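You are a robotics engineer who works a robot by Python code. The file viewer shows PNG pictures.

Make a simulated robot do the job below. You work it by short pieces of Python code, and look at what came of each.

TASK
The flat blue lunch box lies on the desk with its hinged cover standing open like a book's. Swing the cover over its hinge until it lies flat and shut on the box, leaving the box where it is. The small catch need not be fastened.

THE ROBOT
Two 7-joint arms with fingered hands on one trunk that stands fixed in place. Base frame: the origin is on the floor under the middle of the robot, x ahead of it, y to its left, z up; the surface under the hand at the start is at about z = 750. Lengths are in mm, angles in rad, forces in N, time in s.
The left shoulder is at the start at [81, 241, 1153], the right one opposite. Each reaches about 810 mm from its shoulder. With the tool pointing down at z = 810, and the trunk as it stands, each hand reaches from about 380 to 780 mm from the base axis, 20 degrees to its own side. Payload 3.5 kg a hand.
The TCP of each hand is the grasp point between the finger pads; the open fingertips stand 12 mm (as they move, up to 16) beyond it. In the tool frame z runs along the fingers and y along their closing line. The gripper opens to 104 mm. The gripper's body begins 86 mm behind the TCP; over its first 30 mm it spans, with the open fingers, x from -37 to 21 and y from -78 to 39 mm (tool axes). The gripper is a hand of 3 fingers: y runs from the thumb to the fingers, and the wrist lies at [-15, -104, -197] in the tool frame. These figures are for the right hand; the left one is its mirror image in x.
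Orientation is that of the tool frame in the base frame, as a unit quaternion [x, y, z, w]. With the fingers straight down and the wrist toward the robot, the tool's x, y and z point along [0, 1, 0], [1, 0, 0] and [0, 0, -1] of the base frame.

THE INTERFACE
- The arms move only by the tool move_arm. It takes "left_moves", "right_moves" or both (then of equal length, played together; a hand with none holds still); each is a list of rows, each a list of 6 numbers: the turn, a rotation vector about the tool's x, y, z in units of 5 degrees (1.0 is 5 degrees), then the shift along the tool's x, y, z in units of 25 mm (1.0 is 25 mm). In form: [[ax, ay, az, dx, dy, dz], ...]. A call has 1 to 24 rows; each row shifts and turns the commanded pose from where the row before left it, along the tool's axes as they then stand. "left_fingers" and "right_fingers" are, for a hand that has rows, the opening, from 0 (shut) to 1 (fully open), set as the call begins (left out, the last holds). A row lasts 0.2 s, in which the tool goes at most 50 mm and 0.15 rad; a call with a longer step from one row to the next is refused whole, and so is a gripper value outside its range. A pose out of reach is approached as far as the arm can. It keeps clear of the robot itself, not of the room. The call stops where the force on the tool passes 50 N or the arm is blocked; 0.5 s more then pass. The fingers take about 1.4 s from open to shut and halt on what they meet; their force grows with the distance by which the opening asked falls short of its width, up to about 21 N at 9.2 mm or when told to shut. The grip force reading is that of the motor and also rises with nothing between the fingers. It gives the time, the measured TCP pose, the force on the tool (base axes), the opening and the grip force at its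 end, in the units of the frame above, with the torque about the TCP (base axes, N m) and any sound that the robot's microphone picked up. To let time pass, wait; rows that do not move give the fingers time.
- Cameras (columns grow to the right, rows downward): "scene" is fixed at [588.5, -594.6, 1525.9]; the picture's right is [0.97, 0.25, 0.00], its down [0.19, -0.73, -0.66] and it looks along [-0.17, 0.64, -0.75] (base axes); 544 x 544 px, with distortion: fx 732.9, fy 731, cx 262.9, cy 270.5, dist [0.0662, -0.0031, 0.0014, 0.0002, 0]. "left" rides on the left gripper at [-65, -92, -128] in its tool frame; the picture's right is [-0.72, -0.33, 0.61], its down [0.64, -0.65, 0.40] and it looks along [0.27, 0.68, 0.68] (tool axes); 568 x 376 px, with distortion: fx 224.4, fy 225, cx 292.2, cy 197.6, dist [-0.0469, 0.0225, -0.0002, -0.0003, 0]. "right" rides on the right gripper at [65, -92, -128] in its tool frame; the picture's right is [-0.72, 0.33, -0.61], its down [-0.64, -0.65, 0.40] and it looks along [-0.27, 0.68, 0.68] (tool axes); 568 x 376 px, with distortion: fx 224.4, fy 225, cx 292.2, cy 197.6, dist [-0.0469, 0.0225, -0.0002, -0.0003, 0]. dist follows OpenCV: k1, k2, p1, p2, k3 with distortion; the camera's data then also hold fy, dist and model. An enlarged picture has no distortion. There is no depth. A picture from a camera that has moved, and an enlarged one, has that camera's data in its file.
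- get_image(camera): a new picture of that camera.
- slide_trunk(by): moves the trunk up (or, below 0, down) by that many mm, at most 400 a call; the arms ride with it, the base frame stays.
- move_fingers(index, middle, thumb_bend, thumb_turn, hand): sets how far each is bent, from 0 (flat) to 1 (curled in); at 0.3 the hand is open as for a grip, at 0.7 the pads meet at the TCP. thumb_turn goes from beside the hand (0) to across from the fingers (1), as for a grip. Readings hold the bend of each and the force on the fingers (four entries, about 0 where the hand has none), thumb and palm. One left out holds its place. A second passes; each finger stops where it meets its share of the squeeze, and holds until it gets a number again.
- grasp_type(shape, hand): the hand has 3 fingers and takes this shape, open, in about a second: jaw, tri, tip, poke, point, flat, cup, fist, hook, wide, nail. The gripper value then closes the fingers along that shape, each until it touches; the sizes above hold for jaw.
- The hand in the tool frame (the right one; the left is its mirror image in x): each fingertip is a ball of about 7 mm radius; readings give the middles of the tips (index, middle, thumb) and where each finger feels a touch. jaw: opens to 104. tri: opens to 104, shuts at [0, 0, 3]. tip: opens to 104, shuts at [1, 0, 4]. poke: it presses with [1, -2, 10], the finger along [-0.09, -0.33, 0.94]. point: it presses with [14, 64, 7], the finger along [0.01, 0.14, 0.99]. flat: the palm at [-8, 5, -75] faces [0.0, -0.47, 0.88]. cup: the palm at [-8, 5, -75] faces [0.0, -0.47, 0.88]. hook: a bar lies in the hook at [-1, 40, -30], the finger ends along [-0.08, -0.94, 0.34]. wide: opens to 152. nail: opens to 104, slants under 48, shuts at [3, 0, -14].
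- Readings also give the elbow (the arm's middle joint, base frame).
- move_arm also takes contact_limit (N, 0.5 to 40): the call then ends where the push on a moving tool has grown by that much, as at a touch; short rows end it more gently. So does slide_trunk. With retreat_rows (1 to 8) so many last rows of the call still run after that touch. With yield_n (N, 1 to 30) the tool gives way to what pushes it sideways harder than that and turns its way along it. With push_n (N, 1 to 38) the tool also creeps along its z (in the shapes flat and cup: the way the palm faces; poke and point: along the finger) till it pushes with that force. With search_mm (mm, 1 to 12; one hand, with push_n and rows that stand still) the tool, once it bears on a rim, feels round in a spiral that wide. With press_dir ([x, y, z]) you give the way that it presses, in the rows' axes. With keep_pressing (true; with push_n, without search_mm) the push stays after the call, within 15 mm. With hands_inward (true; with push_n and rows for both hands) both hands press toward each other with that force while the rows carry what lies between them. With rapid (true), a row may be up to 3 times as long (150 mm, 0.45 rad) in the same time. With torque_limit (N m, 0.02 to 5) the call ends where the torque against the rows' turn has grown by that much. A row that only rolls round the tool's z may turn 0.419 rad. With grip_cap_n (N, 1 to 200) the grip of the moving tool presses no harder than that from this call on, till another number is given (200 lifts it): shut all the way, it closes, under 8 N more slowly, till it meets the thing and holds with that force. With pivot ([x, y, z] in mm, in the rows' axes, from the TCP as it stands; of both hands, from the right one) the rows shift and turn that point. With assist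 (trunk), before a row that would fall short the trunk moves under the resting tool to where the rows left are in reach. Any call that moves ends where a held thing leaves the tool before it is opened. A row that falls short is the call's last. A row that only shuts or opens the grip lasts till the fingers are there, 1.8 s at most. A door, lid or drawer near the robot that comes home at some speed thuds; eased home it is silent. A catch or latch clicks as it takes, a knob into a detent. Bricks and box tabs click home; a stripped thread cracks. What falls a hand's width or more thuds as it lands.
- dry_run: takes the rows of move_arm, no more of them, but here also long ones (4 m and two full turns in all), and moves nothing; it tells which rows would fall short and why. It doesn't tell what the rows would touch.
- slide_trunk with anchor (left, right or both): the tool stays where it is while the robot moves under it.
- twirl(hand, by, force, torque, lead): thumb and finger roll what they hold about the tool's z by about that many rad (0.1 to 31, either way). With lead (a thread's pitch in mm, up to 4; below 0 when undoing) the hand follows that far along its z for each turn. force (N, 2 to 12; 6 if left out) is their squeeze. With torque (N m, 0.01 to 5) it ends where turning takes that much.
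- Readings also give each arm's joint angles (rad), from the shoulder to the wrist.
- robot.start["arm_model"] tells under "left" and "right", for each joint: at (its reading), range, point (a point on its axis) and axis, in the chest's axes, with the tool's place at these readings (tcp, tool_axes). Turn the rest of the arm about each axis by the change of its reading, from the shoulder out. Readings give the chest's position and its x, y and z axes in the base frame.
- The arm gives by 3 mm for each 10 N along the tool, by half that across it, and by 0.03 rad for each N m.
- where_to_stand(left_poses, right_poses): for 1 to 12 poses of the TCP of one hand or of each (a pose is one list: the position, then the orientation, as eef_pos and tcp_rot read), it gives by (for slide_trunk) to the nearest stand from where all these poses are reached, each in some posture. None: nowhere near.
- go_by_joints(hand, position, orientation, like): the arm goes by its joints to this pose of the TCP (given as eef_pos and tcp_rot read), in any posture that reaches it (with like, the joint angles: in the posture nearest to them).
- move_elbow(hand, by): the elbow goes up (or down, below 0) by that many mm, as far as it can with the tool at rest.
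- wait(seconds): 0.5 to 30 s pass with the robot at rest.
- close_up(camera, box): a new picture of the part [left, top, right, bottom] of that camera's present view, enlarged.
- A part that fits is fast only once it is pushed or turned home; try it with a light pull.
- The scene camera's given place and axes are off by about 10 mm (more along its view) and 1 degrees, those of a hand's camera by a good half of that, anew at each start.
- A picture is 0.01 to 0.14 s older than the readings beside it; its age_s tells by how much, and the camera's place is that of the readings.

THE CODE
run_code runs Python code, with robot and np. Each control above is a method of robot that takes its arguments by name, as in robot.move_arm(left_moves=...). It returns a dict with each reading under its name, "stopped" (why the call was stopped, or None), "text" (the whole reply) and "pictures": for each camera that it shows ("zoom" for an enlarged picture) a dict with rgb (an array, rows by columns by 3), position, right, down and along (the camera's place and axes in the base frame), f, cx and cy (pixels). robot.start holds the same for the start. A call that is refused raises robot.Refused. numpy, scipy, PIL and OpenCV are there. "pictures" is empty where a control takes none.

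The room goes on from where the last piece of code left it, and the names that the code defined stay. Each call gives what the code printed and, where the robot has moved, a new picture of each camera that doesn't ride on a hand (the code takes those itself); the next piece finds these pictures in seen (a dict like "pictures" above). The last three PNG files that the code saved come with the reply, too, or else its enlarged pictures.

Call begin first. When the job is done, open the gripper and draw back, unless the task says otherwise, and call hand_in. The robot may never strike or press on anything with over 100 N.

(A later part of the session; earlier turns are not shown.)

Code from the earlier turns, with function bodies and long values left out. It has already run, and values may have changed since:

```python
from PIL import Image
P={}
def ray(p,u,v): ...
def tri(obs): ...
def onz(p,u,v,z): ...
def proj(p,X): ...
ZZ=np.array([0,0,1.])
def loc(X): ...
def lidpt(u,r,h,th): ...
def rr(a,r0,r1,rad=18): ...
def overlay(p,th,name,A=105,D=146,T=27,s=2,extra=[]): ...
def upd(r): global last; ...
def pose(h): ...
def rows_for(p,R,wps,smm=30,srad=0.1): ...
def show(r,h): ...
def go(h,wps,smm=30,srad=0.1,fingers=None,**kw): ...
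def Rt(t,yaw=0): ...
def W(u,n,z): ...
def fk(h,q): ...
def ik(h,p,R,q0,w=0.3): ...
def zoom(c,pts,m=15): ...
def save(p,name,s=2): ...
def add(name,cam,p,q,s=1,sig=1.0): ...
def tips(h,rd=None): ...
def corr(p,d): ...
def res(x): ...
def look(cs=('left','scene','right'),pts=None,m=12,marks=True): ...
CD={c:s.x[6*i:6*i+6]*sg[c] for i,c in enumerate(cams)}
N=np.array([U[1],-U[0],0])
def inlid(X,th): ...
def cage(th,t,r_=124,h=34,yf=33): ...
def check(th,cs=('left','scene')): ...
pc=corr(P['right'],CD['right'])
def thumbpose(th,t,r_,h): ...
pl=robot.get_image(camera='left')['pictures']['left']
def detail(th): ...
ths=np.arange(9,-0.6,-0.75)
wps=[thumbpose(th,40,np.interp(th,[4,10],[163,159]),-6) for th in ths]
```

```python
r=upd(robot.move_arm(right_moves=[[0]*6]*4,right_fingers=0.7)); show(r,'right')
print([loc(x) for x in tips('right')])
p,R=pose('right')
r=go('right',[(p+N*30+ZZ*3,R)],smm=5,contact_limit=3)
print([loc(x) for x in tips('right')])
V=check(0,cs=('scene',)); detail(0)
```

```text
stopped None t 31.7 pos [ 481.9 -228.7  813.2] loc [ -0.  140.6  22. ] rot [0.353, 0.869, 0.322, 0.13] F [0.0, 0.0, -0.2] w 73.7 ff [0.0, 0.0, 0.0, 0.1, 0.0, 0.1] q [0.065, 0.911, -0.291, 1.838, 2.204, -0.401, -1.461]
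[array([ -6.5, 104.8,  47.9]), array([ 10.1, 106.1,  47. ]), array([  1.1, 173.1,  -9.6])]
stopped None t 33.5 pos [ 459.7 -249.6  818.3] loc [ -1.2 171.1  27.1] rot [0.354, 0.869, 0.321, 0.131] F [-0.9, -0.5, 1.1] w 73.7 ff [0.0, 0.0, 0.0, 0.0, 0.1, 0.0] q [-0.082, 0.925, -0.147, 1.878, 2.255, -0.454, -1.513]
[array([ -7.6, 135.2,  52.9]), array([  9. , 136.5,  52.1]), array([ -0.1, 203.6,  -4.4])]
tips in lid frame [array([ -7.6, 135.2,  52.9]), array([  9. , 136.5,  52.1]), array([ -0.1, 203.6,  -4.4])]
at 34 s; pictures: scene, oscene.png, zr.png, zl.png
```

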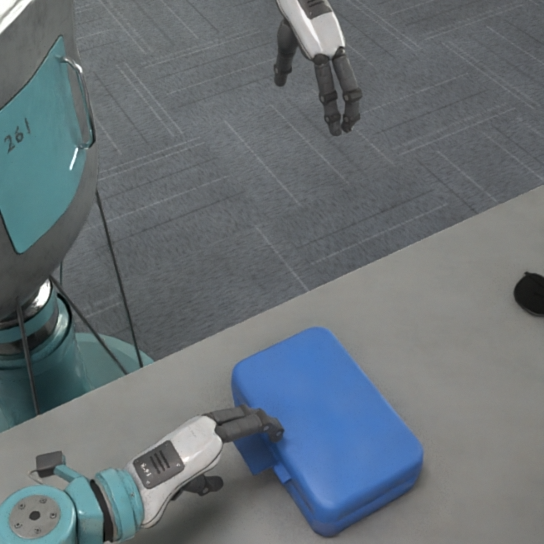

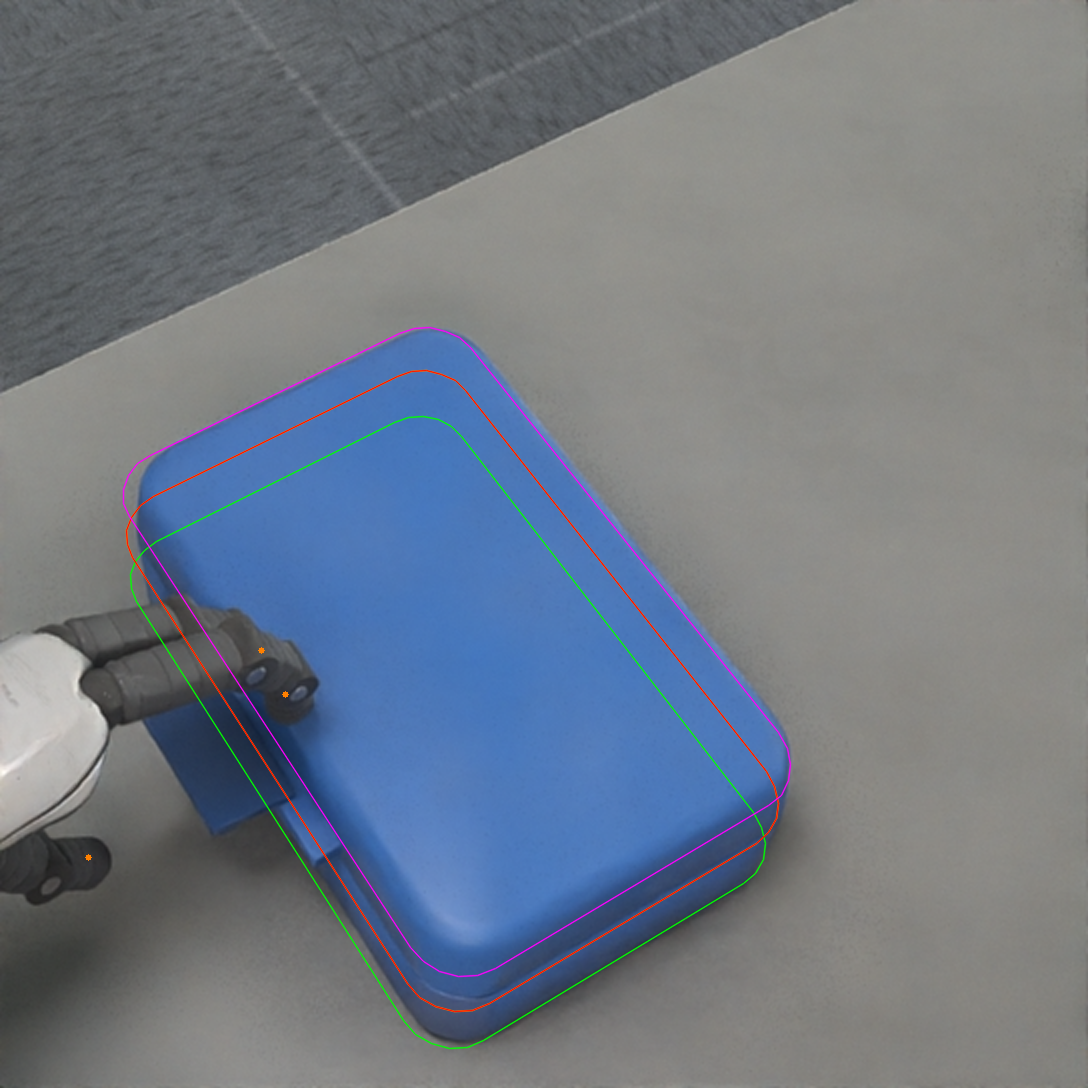

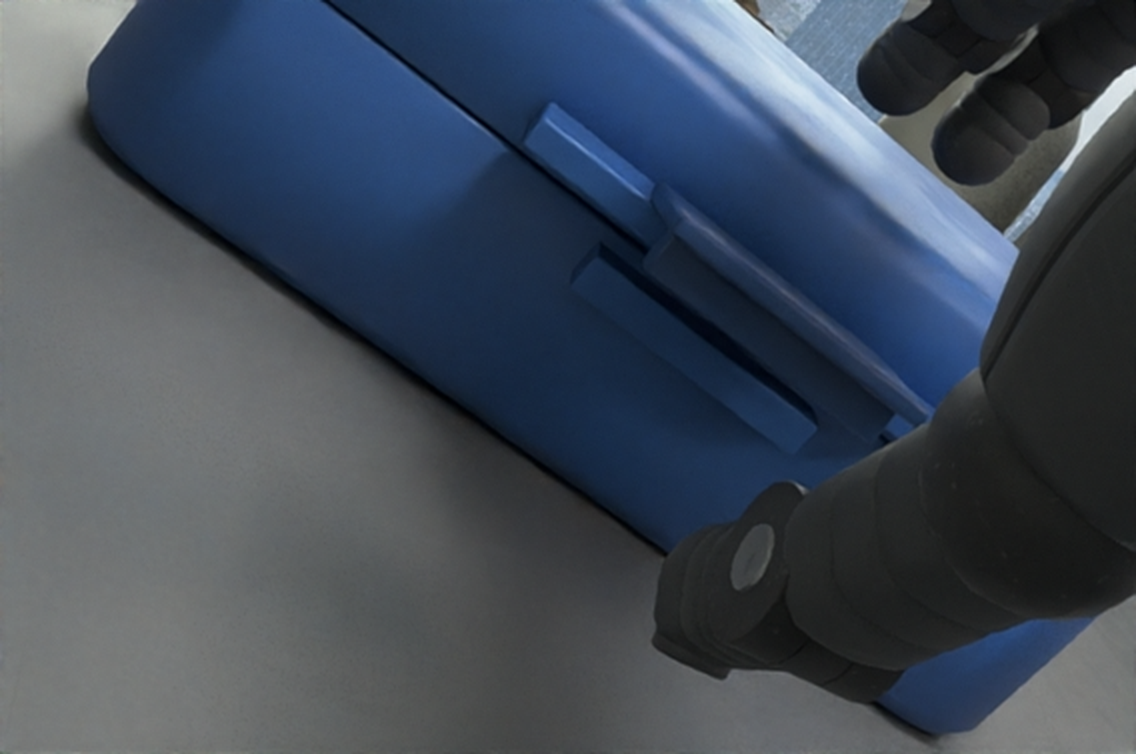

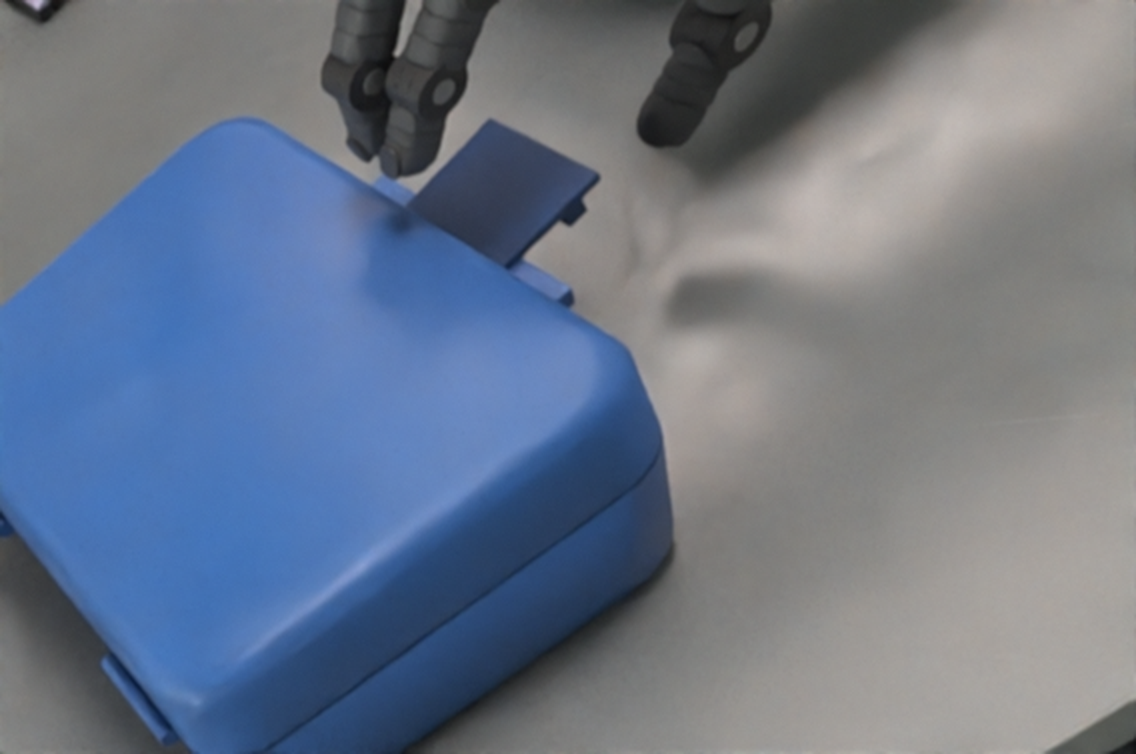

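```python
p,R=pose('right')
r=go('right',[(p+N*5+ZZ*50,R)],smm=6,contact_limit=3)
if not r['stopped']:
    r=go('right',[(p+N*15+ZZ*200,Rt(25))],smm=20,fingers=1.0)
r=upd(robot.wait(seconds=2)); show(r,'right')
bp=[lidpt(u,r_,h,0) for u in(-105,105) for r_ in (0,150) for h in (-40,30)]+[lidpt(0,180,10,0)]
save(zoom('left',bp,8),'zl.png'); save(zoom('right',bp,8),'zr.png')
a=robot.get_image(camera='left')['pictures']['left']['rgb']; b=robot.get_image(camera='right')['pictures']['right']['rgb']
Image.fromarray(np.vstack([a,b])).resize((852,1128)).save('both.png')
```

```text
stopped None t 35.9 pos [ 456.1 -254.6  868.2] loc [ -0.3 177.2  77. ] rot [0.353, 0.869, 0.321, 0.129] F [-0.6, -0.3, -0.4] w 73.7 ff [0.0, 0.0, 0.1, 0.0, 0.0, 0.0] q [-0.134, 1.086, -0.089, 2.012, 2.321, -0.363, -1.421]
stopped None t 38.0 pos [ 449.8 -257.5 1017.9] loc [ -2.7 183.6 226.7] rot [0.373, 0.903, 0.197, 0.085] F [-0.1, 0.3, -0.1] w 98.4 ff [0.0, 0.0, 0.0, 0.0, 0.1, 0.1] q [-0.593, 1.513, 0.798, 2.278, 1.756, -0.553, -0.23]
stopped None t 40.0 pos [ 450.3 -257.4 1017.7] loc [ -2.4 183.2 226.5] rot [0.373, 0.903, 0.198, 0.085] F [-0.1, 0.0, 0.2] w 98.4 ff [0.1, 0.0, 0.0, 0.0, 0.1, 0.0] q [-0.593, 1.515, 0.796, 2.276, 1.759, -0.552, -0.234]
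at 40 s; pictures: scene, zl.png, zr.png, both.png
```

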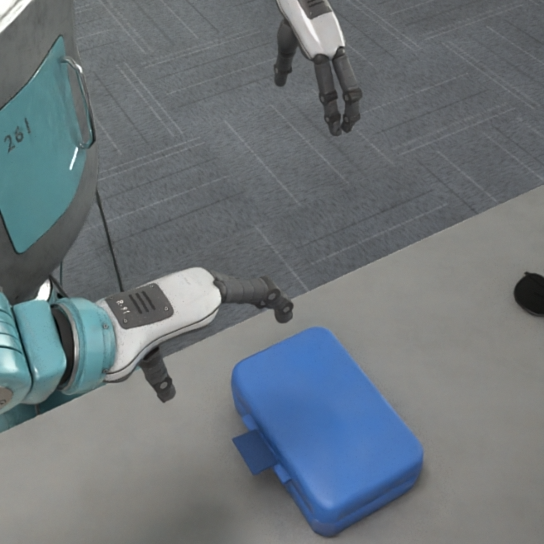

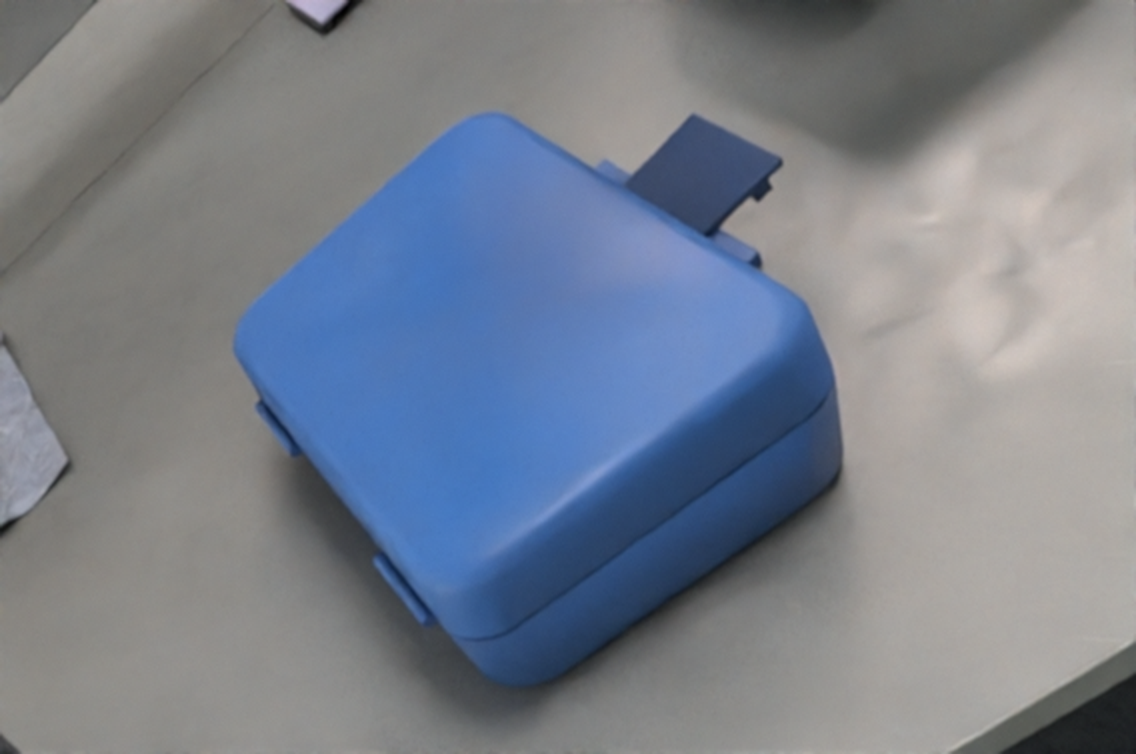

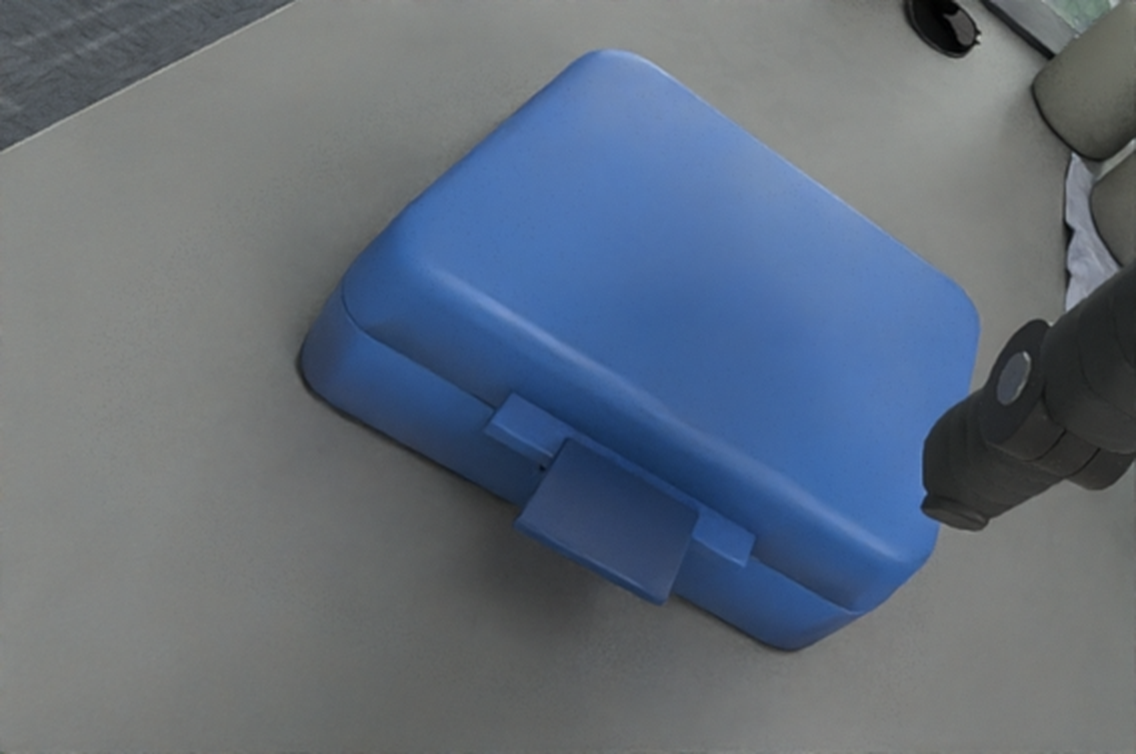

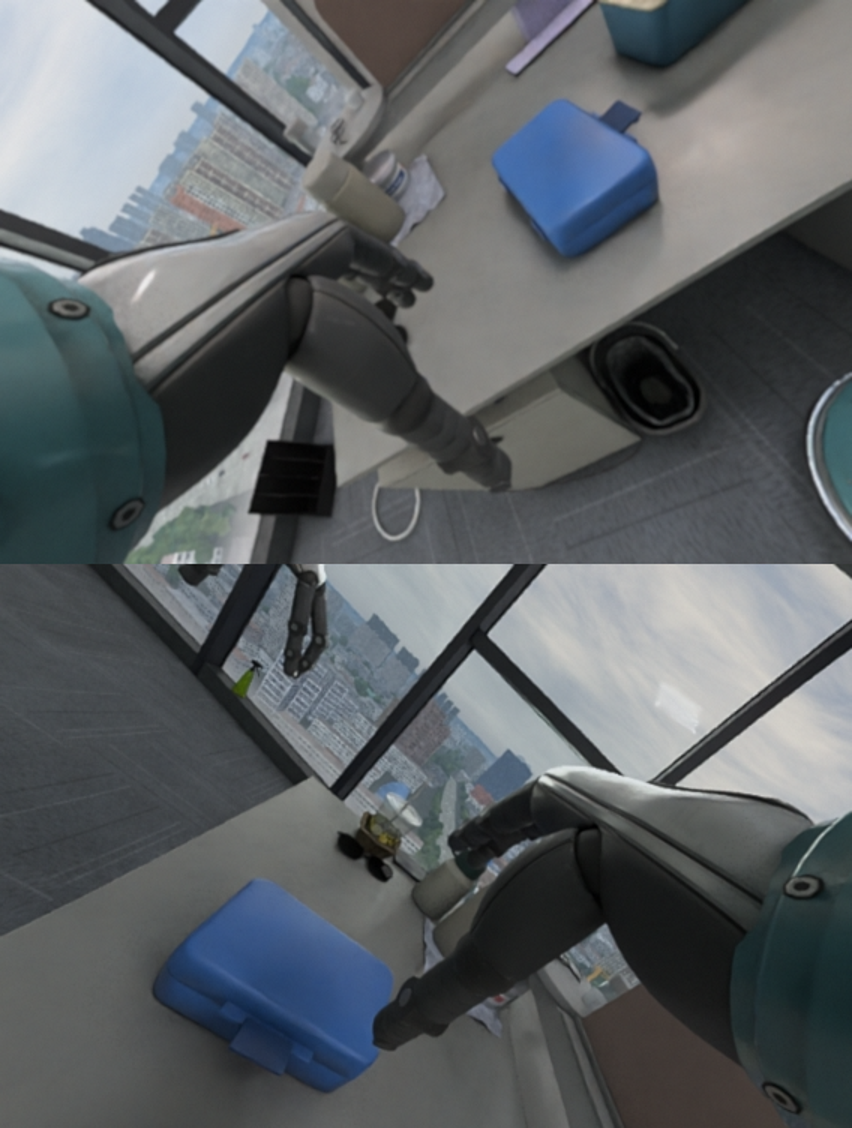

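Request:
hand_in()

```text
Handed in.
```

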